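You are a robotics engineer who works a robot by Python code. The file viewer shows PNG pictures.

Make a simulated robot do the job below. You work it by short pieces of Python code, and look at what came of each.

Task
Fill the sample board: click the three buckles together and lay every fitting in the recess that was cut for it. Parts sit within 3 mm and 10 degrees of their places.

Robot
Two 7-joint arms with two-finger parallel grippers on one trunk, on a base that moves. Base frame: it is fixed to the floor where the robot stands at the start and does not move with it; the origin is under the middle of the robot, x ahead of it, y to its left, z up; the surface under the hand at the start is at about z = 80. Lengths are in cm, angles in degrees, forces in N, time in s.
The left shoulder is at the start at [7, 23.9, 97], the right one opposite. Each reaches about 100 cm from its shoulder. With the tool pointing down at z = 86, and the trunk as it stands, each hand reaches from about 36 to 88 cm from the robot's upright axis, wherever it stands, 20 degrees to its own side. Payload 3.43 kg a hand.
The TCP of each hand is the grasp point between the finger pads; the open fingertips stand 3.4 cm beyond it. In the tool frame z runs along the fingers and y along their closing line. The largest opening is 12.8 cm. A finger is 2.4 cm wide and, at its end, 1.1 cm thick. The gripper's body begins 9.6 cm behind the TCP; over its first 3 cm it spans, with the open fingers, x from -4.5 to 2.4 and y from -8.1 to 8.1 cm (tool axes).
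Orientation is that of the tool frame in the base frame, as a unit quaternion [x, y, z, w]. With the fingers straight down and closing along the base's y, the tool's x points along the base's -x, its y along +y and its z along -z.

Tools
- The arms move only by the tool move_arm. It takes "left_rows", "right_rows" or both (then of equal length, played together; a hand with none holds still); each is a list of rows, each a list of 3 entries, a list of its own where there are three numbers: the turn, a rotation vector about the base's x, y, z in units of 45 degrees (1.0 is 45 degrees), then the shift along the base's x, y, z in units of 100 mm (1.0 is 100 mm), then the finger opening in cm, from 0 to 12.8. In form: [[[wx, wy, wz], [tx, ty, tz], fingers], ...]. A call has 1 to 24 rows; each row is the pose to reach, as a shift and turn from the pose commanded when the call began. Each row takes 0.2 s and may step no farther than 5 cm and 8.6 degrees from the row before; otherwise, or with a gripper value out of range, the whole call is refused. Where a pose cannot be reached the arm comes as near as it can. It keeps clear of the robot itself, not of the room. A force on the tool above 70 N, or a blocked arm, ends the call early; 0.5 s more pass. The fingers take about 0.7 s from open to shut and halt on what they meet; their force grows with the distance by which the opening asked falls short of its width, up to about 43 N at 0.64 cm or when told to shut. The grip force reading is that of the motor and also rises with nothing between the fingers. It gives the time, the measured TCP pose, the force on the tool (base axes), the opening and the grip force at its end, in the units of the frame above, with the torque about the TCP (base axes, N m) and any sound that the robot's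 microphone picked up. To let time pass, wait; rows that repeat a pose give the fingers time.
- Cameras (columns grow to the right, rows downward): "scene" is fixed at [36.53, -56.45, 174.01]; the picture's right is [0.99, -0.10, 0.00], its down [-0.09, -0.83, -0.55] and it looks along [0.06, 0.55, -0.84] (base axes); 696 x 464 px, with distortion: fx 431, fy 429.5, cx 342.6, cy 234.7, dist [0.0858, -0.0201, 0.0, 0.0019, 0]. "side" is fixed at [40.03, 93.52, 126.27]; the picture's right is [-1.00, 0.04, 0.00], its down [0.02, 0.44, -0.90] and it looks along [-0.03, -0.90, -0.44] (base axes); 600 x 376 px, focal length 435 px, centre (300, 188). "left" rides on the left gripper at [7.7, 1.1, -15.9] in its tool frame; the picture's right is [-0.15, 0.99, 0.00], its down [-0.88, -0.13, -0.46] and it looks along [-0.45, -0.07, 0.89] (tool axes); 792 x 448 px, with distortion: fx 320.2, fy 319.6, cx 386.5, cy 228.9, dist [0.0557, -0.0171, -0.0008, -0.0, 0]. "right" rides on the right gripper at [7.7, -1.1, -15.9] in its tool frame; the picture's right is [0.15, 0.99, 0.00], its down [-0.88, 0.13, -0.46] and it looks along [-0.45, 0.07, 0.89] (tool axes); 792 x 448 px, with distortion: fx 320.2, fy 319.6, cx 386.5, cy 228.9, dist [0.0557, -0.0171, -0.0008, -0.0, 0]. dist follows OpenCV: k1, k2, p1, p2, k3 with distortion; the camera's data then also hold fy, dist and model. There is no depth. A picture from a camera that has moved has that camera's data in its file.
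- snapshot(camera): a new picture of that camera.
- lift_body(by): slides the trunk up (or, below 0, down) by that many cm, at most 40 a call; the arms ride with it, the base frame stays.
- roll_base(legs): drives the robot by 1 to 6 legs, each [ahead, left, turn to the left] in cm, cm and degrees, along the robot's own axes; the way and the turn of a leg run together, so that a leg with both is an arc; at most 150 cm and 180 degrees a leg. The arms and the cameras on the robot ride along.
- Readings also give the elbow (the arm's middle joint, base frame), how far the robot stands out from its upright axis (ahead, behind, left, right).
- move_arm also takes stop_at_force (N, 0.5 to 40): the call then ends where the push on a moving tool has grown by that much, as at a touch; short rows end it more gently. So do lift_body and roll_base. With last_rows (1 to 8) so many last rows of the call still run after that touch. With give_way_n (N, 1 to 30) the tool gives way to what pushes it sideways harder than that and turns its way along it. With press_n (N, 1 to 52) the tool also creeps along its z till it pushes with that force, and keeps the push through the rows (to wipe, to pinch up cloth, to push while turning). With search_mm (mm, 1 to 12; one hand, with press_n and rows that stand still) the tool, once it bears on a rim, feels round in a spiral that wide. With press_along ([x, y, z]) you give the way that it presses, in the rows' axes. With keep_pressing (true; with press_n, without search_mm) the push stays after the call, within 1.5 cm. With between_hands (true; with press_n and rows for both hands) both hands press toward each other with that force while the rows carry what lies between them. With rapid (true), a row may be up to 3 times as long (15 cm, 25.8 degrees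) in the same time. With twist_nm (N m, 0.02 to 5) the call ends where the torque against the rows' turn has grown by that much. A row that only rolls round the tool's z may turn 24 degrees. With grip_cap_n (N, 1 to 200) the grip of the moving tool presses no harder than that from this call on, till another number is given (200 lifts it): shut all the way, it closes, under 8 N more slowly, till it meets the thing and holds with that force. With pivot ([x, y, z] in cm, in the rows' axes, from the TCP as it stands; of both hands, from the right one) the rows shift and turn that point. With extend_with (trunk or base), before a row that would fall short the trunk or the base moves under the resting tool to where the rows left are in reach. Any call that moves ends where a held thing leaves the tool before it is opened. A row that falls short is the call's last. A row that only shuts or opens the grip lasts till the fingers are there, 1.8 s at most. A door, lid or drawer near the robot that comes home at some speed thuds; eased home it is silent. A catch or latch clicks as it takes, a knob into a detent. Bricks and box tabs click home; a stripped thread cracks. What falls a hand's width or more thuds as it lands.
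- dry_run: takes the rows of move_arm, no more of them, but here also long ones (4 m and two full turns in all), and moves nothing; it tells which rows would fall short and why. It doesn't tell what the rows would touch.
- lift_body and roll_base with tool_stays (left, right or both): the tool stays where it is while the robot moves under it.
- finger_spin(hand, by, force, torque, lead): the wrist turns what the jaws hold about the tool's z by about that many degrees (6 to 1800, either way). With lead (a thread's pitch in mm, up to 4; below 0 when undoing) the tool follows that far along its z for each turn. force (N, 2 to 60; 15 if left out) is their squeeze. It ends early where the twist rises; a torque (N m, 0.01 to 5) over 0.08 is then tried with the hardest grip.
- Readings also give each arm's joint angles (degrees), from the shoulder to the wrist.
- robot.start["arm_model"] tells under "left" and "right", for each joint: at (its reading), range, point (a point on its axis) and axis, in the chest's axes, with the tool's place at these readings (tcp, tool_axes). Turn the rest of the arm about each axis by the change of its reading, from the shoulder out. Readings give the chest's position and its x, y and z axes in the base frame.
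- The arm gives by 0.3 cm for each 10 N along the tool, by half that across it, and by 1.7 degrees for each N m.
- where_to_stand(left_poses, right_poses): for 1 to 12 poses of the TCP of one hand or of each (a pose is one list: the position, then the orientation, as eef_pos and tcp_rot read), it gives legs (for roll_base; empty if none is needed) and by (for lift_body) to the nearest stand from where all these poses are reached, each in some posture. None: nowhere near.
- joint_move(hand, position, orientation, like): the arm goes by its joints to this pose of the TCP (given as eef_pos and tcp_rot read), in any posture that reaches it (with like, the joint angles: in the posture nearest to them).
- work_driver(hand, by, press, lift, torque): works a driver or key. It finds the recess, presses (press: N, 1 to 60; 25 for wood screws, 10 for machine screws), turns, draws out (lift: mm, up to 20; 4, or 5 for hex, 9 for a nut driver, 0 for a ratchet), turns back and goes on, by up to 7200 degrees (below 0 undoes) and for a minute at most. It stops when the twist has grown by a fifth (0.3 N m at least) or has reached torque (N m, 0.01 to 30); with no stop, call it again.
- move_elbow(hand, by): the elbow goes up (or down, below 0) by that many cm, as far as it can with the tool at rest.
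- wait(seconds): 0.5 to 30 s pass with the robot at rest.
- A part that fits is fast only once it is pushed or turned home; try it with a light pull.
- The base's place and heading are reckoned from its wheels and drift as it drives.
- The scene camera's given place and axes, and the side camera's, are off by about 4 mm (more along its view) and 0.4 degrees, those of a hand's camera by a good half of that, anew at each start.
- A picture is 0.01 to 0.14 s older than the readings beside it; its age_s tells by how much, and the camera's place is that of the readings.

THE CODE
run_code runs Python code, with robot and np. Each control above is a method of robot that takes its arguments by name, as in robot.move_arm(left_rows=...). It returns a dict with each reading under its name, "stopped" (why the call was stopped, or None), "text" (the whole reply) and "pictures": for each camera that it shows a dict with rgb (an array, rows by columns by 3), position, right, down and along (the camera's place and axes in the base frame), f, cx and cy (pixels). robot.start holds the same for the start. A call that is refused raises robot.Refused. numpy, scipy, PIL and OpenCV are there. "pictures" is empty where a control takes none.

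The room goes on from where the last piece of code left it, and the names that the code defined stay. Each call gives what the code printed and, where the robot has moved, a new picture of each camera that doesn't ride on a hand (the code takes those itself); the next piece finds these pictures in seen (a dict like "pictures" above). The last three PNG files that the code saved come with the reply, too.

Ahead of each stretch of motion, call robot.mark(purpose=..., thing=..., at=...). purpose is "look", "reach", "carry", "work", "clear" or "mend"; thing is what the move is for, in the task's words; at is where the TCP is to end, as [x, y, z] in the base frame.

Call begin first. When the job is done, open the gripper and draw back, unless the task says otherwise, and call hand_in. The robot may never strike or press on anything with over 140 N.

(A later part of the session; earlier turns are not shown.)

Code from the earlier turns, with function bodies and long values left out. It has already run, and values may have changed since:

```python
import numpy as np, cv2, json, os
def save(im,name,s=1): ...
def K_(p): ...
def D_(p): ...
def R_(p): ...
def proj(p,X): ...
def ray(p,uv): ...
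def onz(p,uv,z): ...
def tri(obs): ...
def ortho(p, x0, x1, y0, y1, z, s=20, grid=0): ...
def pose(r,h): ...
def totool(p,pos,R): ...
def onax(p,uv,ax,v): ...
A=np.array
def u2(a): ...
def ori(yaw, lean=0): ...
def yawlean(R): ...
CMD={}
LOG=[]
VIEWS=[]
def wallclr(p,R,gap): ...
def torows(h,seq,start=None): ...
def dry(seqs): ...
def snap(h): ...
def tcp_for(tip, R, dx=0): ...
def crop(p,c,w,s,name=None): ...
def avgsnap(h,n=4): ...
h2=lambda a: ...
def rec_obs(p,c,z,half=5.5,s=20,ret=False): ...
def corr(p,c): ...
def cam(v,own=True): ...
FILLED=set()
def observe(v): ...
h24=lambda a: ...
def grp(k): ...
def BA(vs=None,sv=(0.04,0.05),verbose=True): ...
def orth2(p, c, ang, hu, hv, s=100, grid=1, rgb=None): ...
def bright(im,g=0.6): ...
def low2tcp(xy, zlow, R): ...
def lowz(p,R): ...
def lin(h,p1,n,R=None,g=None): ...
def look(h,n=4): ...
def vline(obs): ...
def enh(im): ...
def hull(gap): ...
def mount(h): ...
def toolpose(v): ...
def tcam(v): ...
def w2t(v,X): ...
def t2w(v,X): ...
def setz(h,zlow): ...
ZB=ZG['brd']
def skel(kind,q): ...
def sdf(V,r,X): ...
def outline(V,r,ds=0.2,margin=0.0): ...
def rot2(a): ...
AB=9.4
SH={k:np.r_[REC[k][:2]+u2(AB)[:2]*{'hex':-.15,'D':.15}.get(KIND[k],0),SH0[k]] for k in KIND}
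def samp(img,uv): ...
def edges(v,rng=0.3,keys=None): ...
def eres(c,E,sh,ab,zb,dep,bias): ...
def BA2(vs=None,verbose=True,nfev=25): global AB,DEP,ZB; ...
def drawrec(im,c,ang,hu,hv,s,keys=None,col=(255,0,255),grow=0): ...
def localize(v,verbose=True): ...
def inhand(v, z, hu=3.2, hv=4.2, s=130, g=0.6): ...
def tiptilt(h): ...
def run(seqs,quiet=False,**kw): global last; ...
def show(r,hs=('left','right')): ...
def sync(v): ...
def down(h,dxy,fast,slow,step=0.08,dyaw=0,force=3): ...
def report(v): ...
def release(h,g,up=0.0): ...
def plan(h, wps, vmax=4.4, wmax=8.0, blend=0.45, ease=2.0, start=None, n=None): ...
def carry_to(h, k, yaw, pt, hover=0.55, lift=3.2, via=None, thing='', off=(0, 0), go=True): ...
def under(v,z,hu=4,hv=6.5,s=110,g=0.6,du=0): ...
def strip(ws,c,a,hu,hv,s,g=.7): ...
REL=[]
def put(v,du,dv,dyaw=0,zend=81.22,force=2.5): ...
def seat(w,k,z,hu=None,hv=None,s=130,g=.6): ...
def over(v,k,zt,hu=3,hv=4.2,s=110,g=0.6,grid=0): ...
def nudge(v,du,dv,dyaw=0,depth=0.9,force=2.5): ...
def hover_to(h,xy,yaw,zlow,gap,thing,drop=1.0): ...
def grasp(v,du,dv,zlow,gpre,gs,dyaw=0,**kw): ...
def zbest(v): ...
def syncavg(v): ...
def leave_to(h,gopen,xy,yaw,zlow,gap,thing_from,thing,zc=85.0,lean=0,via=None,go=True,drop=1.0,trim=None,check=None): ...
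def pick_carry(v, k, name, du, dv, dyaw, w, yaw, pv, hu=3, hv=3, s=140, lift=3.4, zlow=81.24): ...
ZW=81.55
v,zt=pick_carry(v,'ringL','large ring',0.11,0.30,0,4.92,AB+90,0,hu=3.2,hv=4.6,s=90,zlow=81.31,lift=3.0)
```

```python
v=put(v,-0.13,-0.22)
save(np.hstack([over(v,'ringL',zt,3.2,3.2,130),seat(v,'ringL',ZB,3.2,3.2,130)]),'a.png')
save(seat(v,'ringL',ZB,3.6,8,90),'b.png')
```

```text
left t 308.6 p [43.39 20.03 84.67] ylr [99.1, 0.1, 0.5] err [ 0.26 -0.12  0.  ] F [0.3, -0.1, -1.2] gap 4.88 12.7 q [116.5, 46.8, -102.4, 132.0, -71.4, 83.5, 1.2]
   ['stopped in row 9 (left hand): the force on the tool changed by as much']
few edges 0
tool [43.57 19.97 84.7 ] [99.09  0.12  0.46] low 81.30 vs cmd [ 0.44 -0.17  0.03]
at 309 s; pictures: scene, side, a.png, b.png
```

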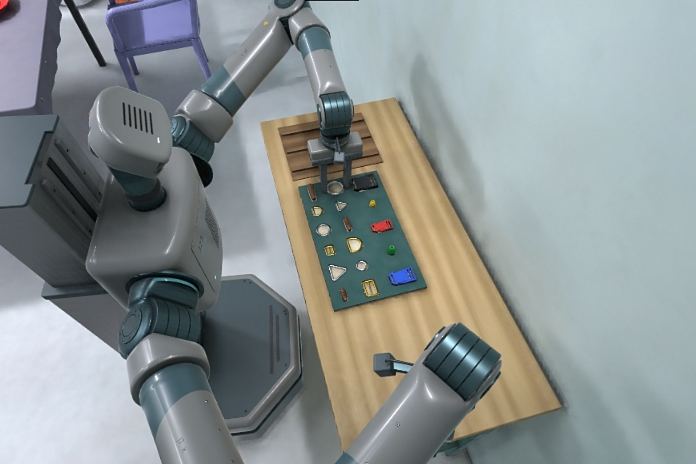

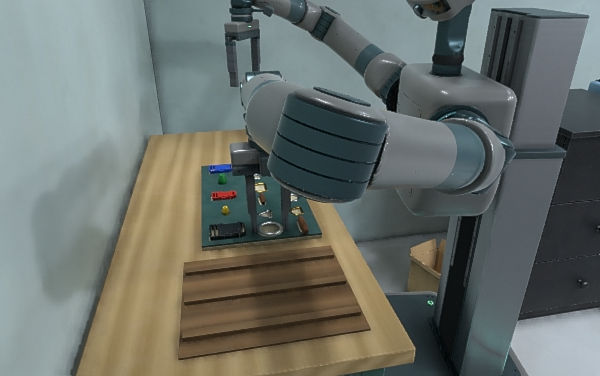

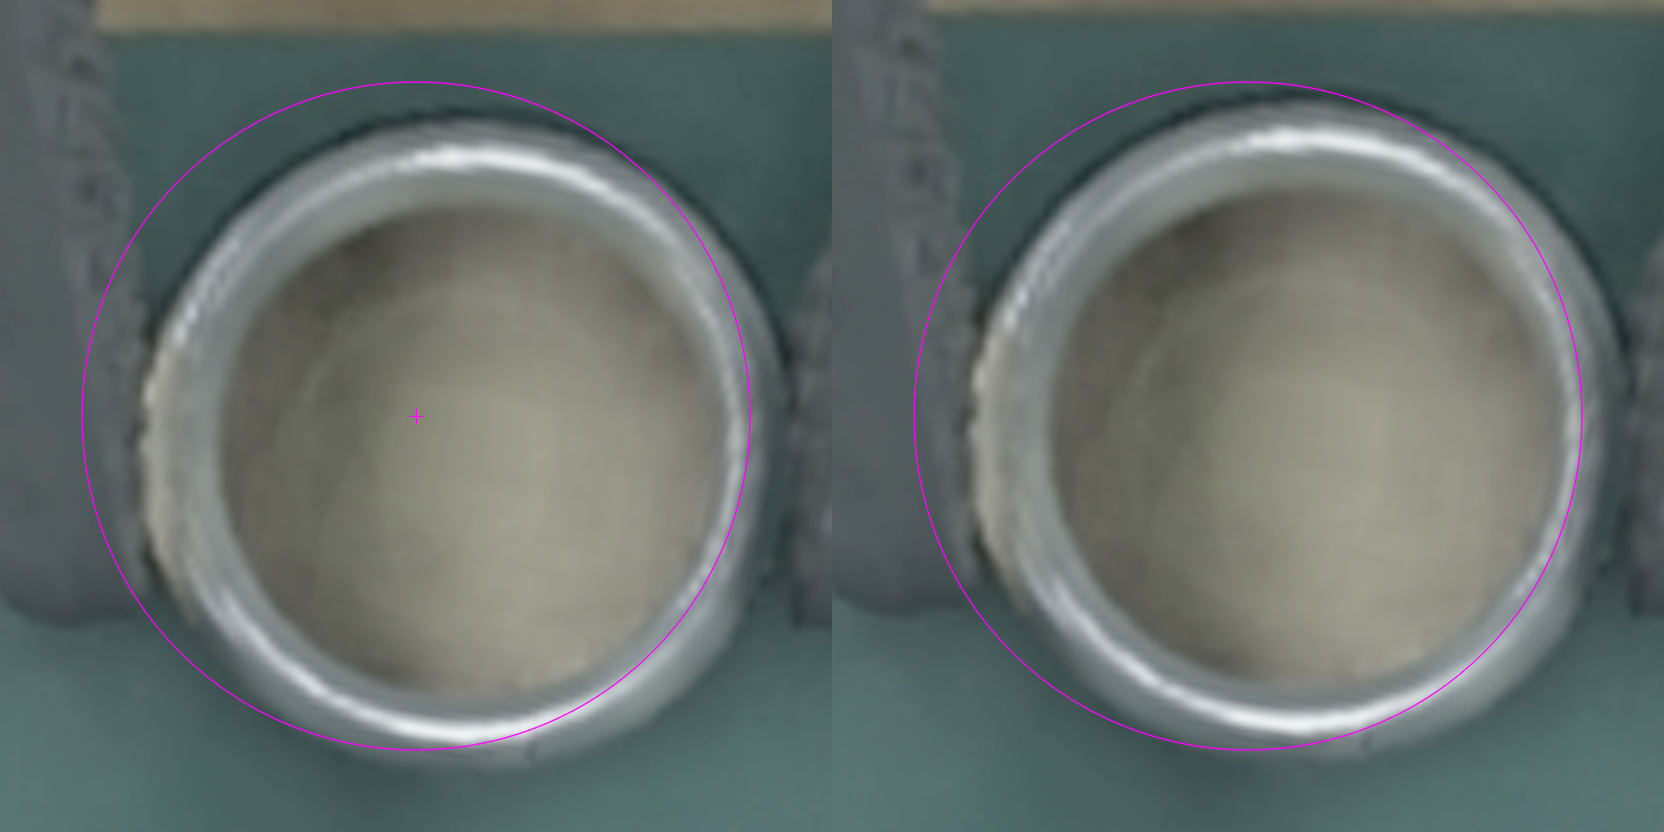

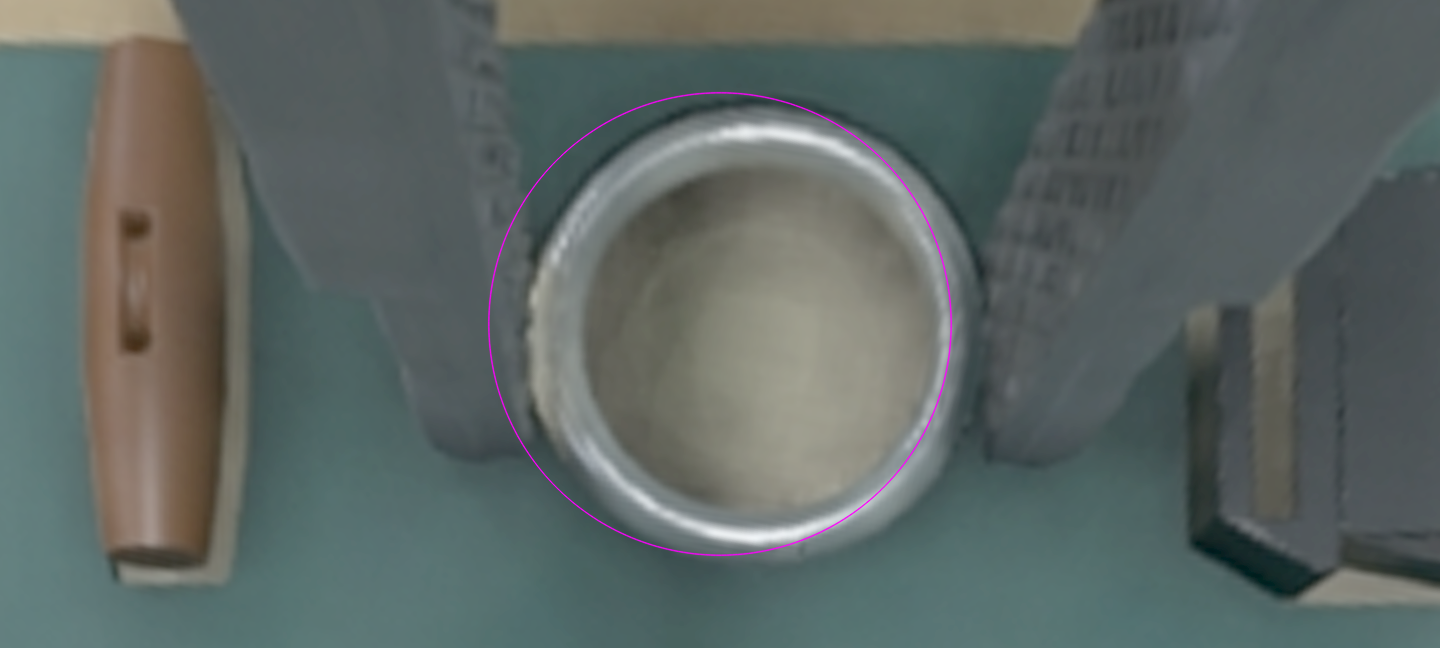

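```python
import cv2
vp=VIEWS[-2]; print(VIEWS[-1] is v)
a=seat(vp,'ringL',ZB,3.6,8,90); b=seat(v,'ringL',ZB,3.6,8,90)
save(np.vstack([a,b]),'b.png')
```

```text
True
at 309 s; pictures: b.png
```

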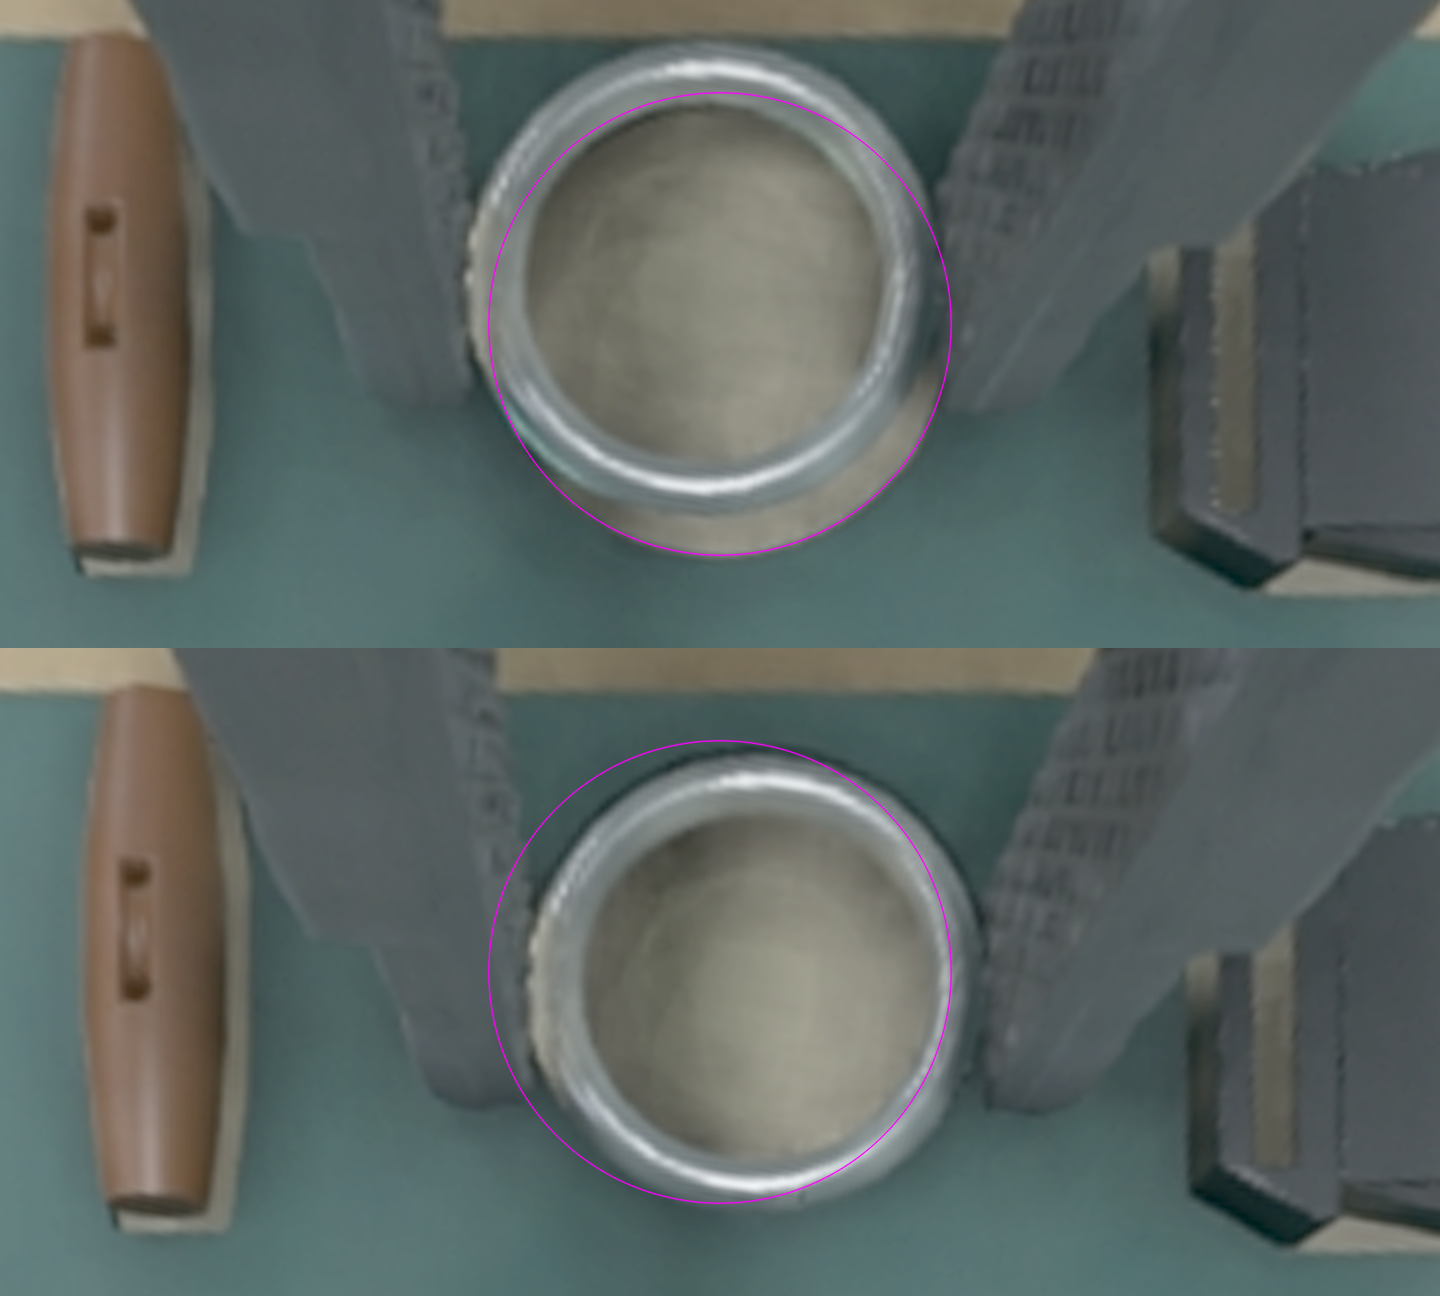

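```python
p0,R0=CMD['left']
robot.mark(purpose='clear',thing='large ring',at=p0.tolist())
run({'left':[(p0,R0,5.7)]})
w=look('left'); REL.append(w); FILLED.add('ringL')
save(seat(w,'ringL',ZB,3.6,8,90),'a.png')
Rg=ori(15,0); pg=A([40.,25.,102.])
s=plan('left',[(p0+[0,0,4.0],R0,6.0,2.0),(pg,Rg,12.8)],vmax=4.0,blend=.5)
print(len(s),min(wallclr(*x) for x in s),robot.dry_run(left_rows=torows('left',s))['text'])
```

```text
left t 309.2 p [43.38 20.04 84.67] ylr [98.9, 0.1, 0.5] err [-0.19  0.07 -0.03] F [-1.2, -0.1, 1.3] gap 5.68 0.0 q [116.5, 46.9, -102.4, 132.0, -71.4, 83.5, 1.1]
15 24.000040572552983 every row is in reach
at 309 s; pictures: scene, side, a.png
```

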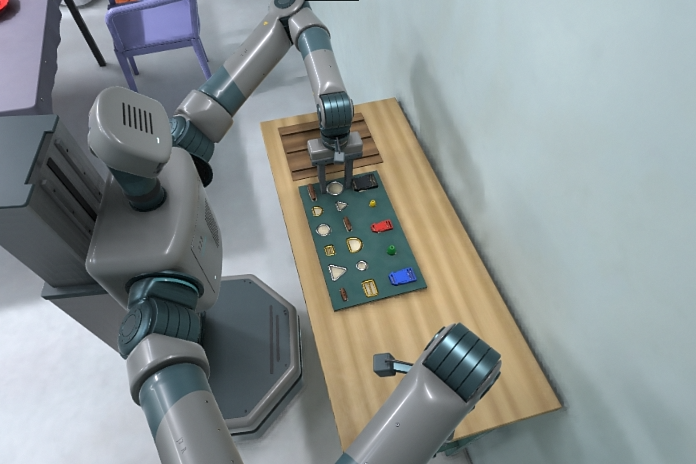

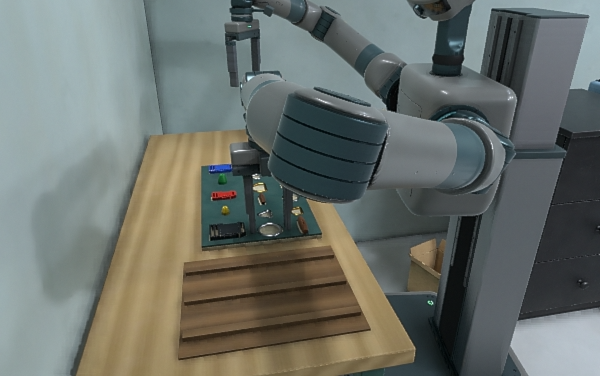

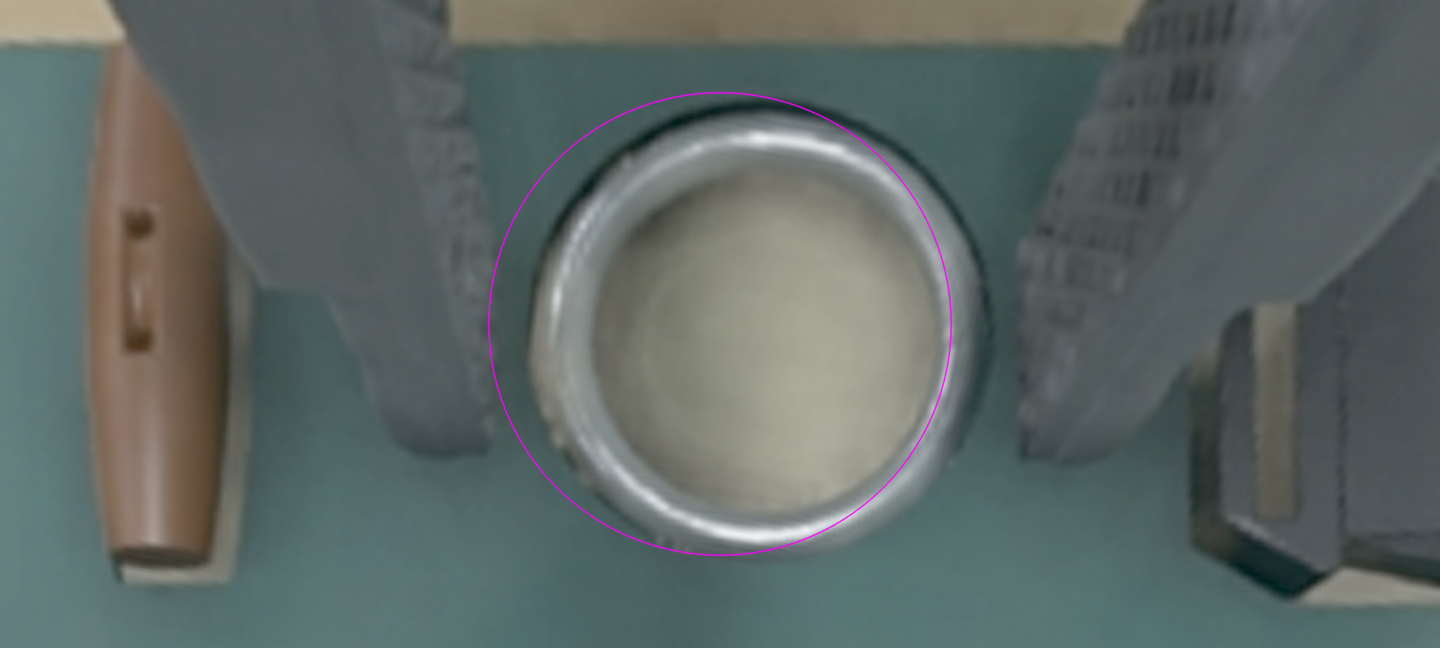

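```python
robot.mark(purpose='clear',thing='large ring',at=pg.tolist())
run({'left':s})
w=look('left',8)
im=w['p']['rgb']
save(cv2.resize(bright(im,.75),None,fx=2,fy=2,interpolation=cv2.INTER_CUBIC),'a.png')
c=A([46.0,4.5,ZB])
save(bright(orth2(cam(w),c,AB,13.5,21,38,0),.7),'b.png')
```

```text
left t 312.7 p [ 39.92  25.07 102.05] ylr [14.6, 0.1, 0.4] err [-0.08  0.07  0.05] F [0.2, 0.3, 0.0] gap 12.64 0.0 q [124.1, 51.9, -81.4, 123.1, -51.7, 106.5, -87.0]
at 313 s; pictures: scene, side, a.png, b.png
```

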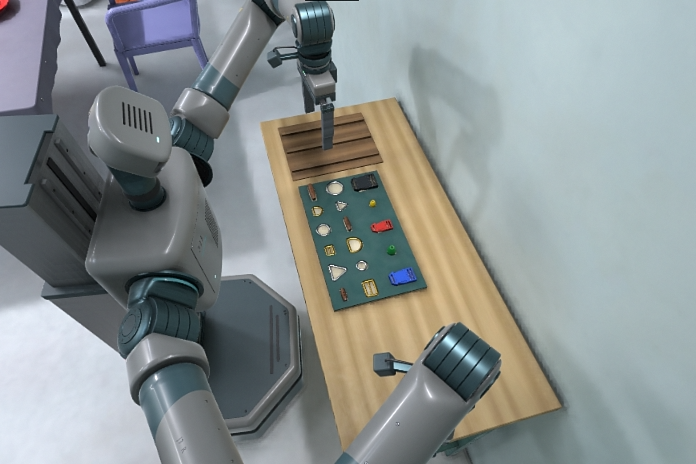

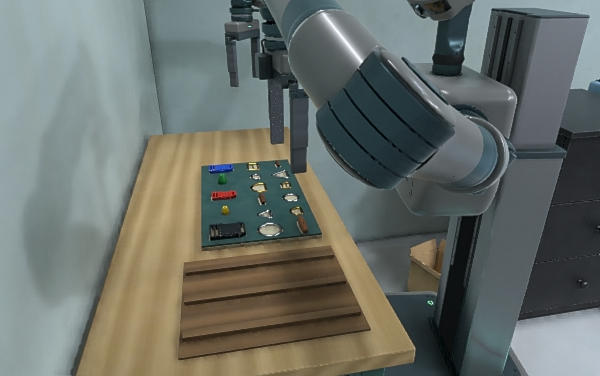

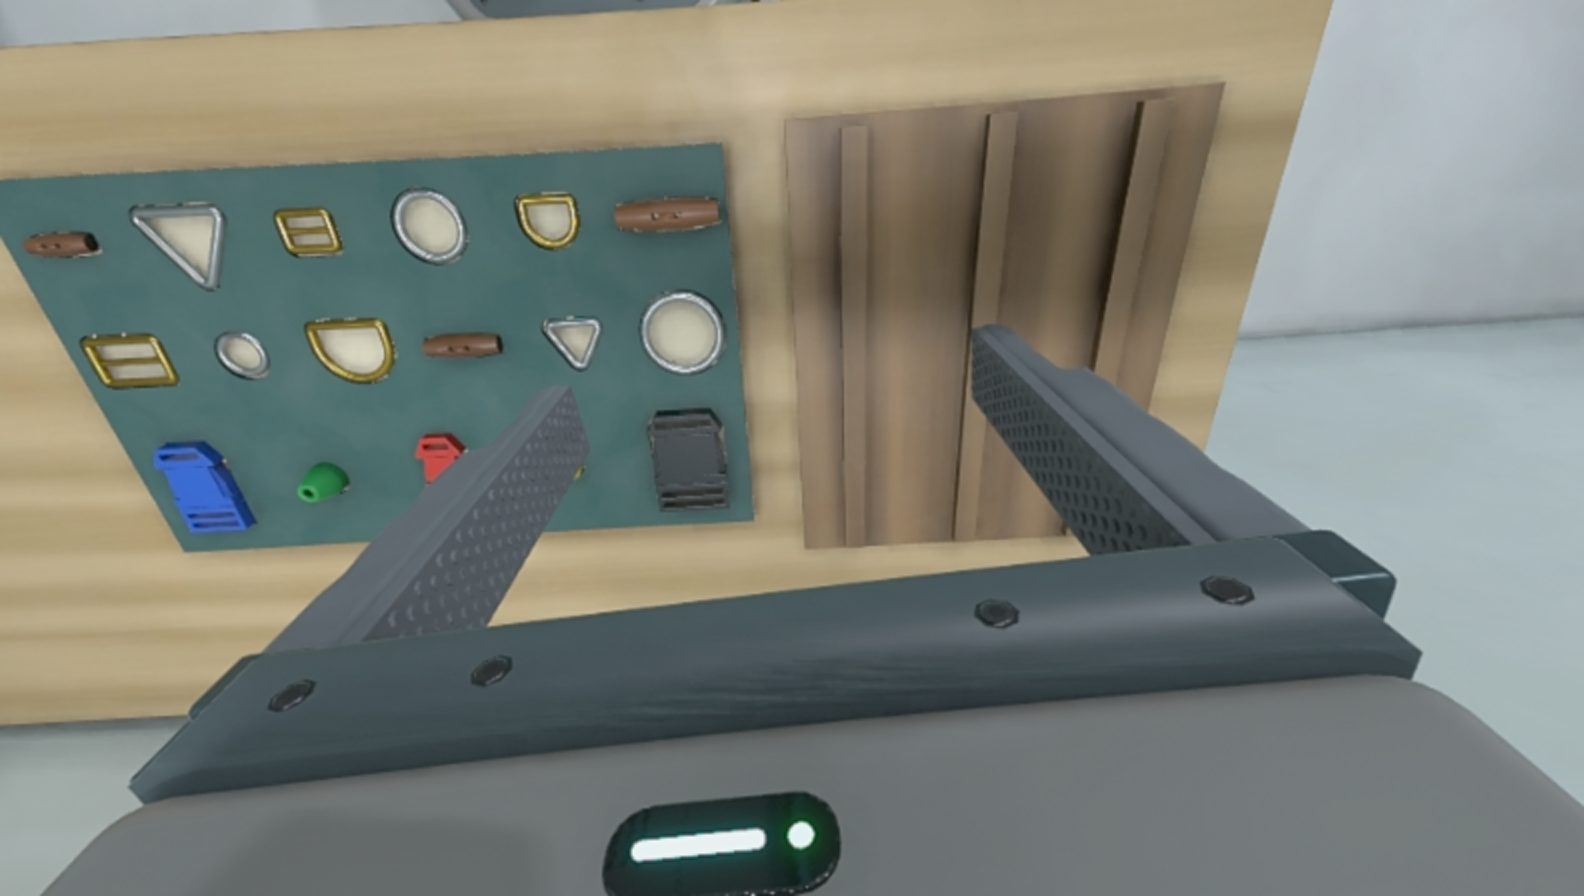

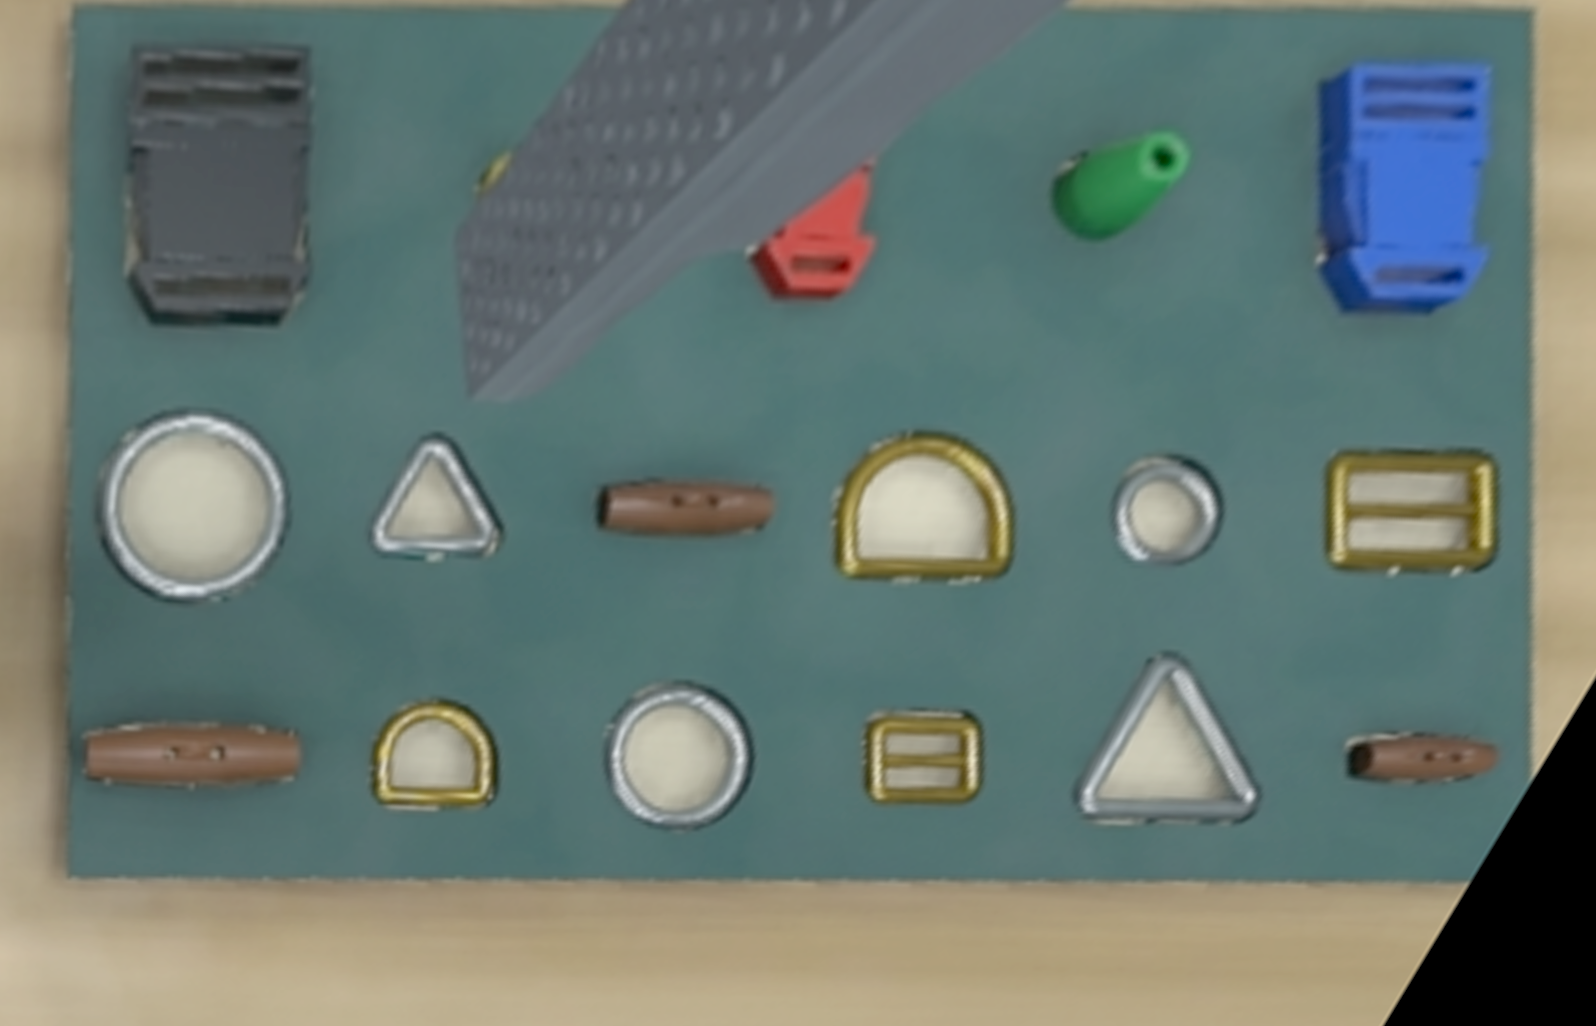

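```python
ps=avgsnap('scene',10)[0]; pd=avgsnap('side',10)[0]; pr=avgsnap('right',6)[0]
a=cv2.resize(ps['rgb'][160:320,285:440],None,fx=6,fy=6,interpolation=cv2.INTER_CUBIC)
b=cv2.resize(pd['rgb'][150:255,190:335],None,fx=8,fy=8,interpolation=cv2.INTER_CUBIC)
save(a,'a.png'); save(b,'b.png')
save(cv2.resize(bright(pr['rgb'],.75),None,fx=2,fy=2,interpolation=cv2.INTER_CUBIC),'c.png')
print(sorted(FILLED),len(FILLED),len(SH))
print([ (i,r.get('text','')[r.get('text','').find('heard'):][:60]) for i,r in enumerate(LOG) if 'heard' in r.get('text','')])
```

```text
['blackB', 'blueB', 'dL', 'dS', 'green', 'redB', 'ringL', 'ringM', 'ringS', 'slL', 'slS', 'togL', 'togM', 'togS', 'triL', 'triS', 'yellow'] 17 17
[(9, 'heard: snap'), (19, 'heard: snap'), (29, 'heard: snap')]
at 313 s; pictures: a.png, b.png, c.png
```

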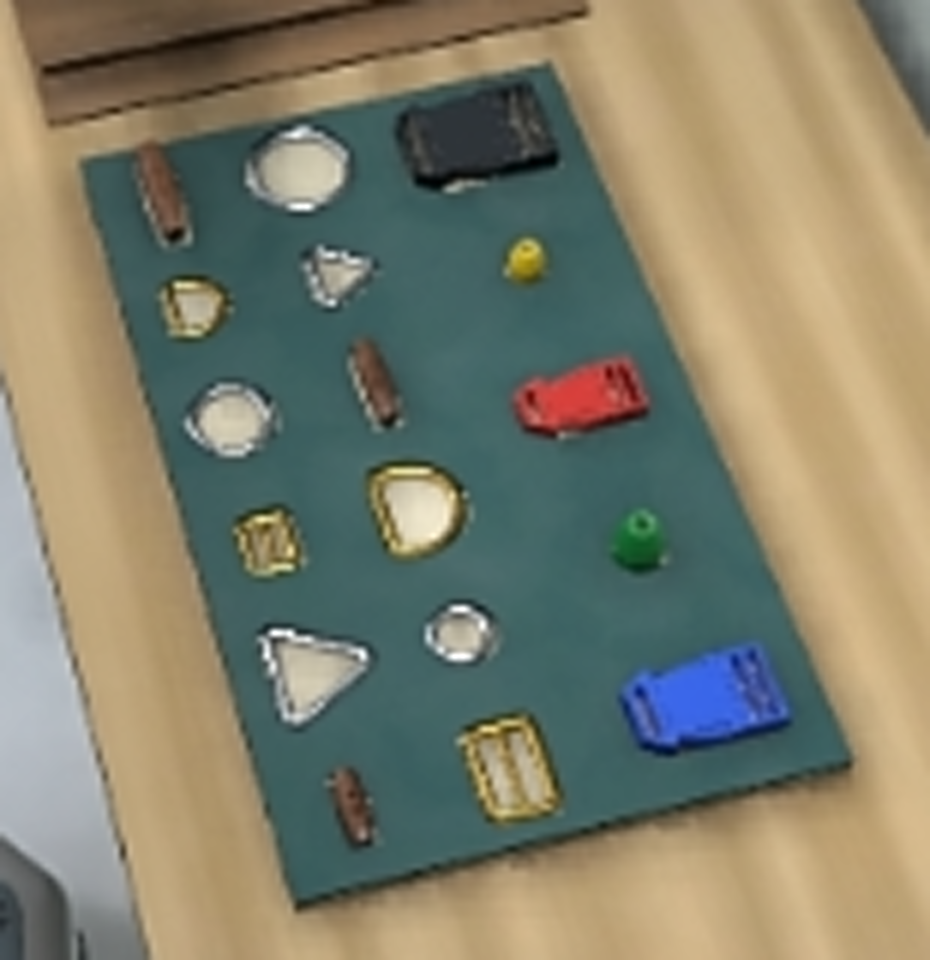

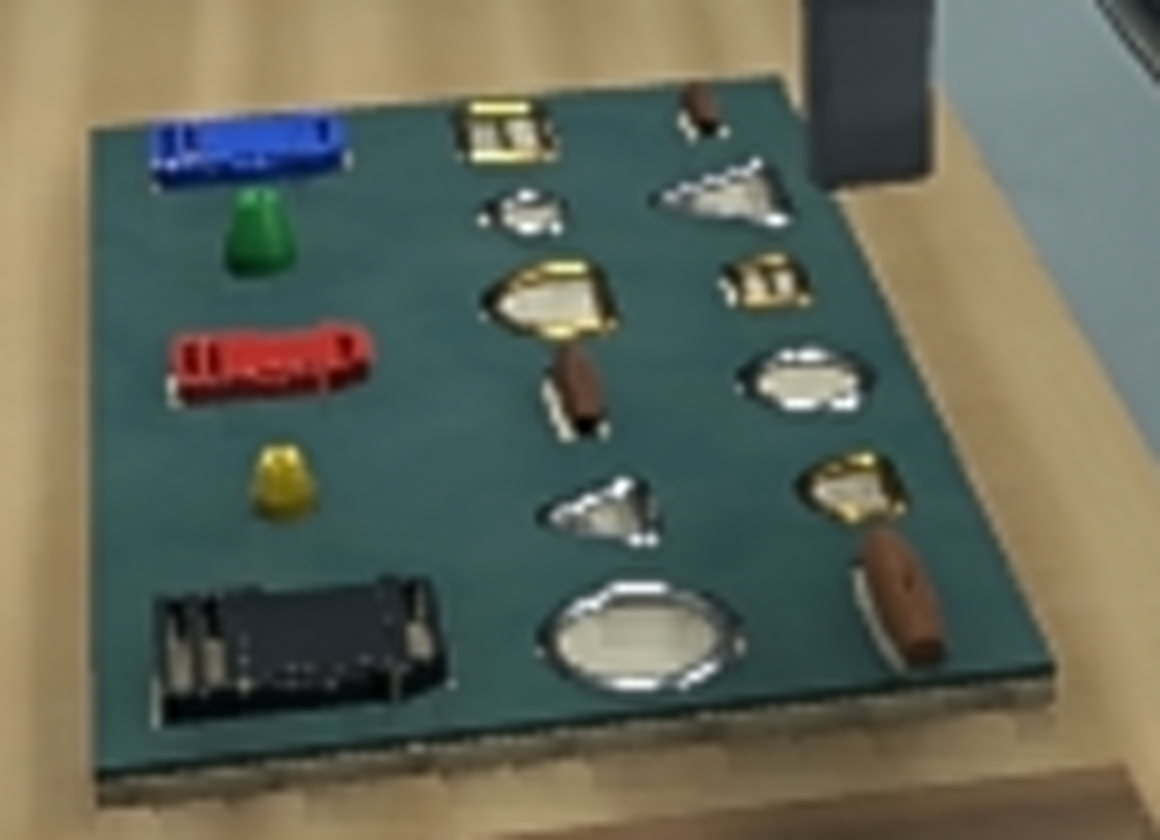

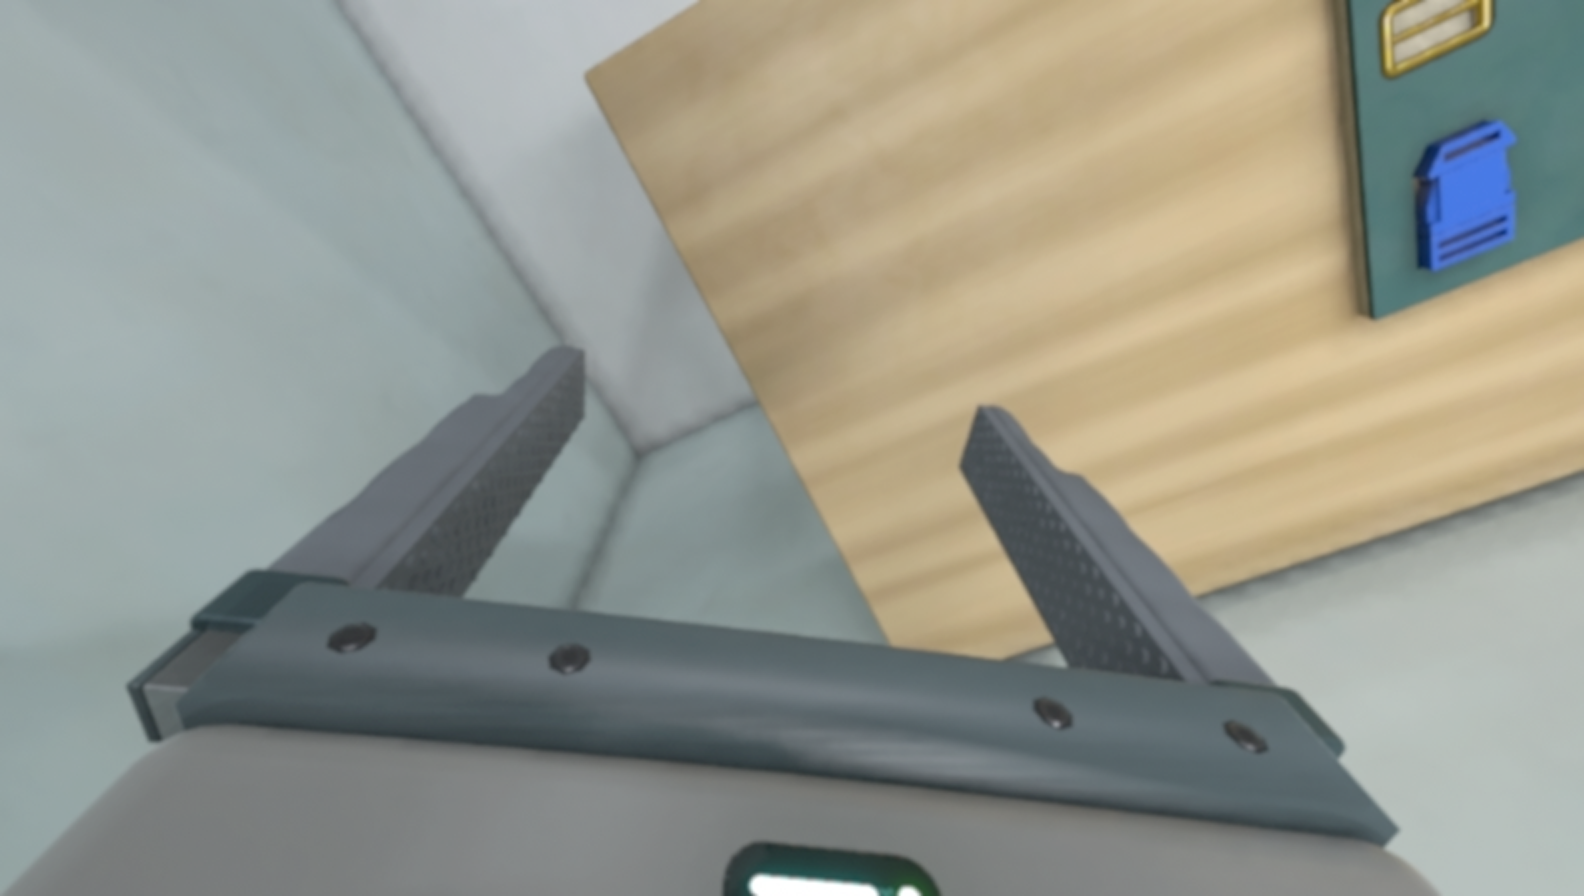

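Request:
hand_in()

```text
Handed in.
```

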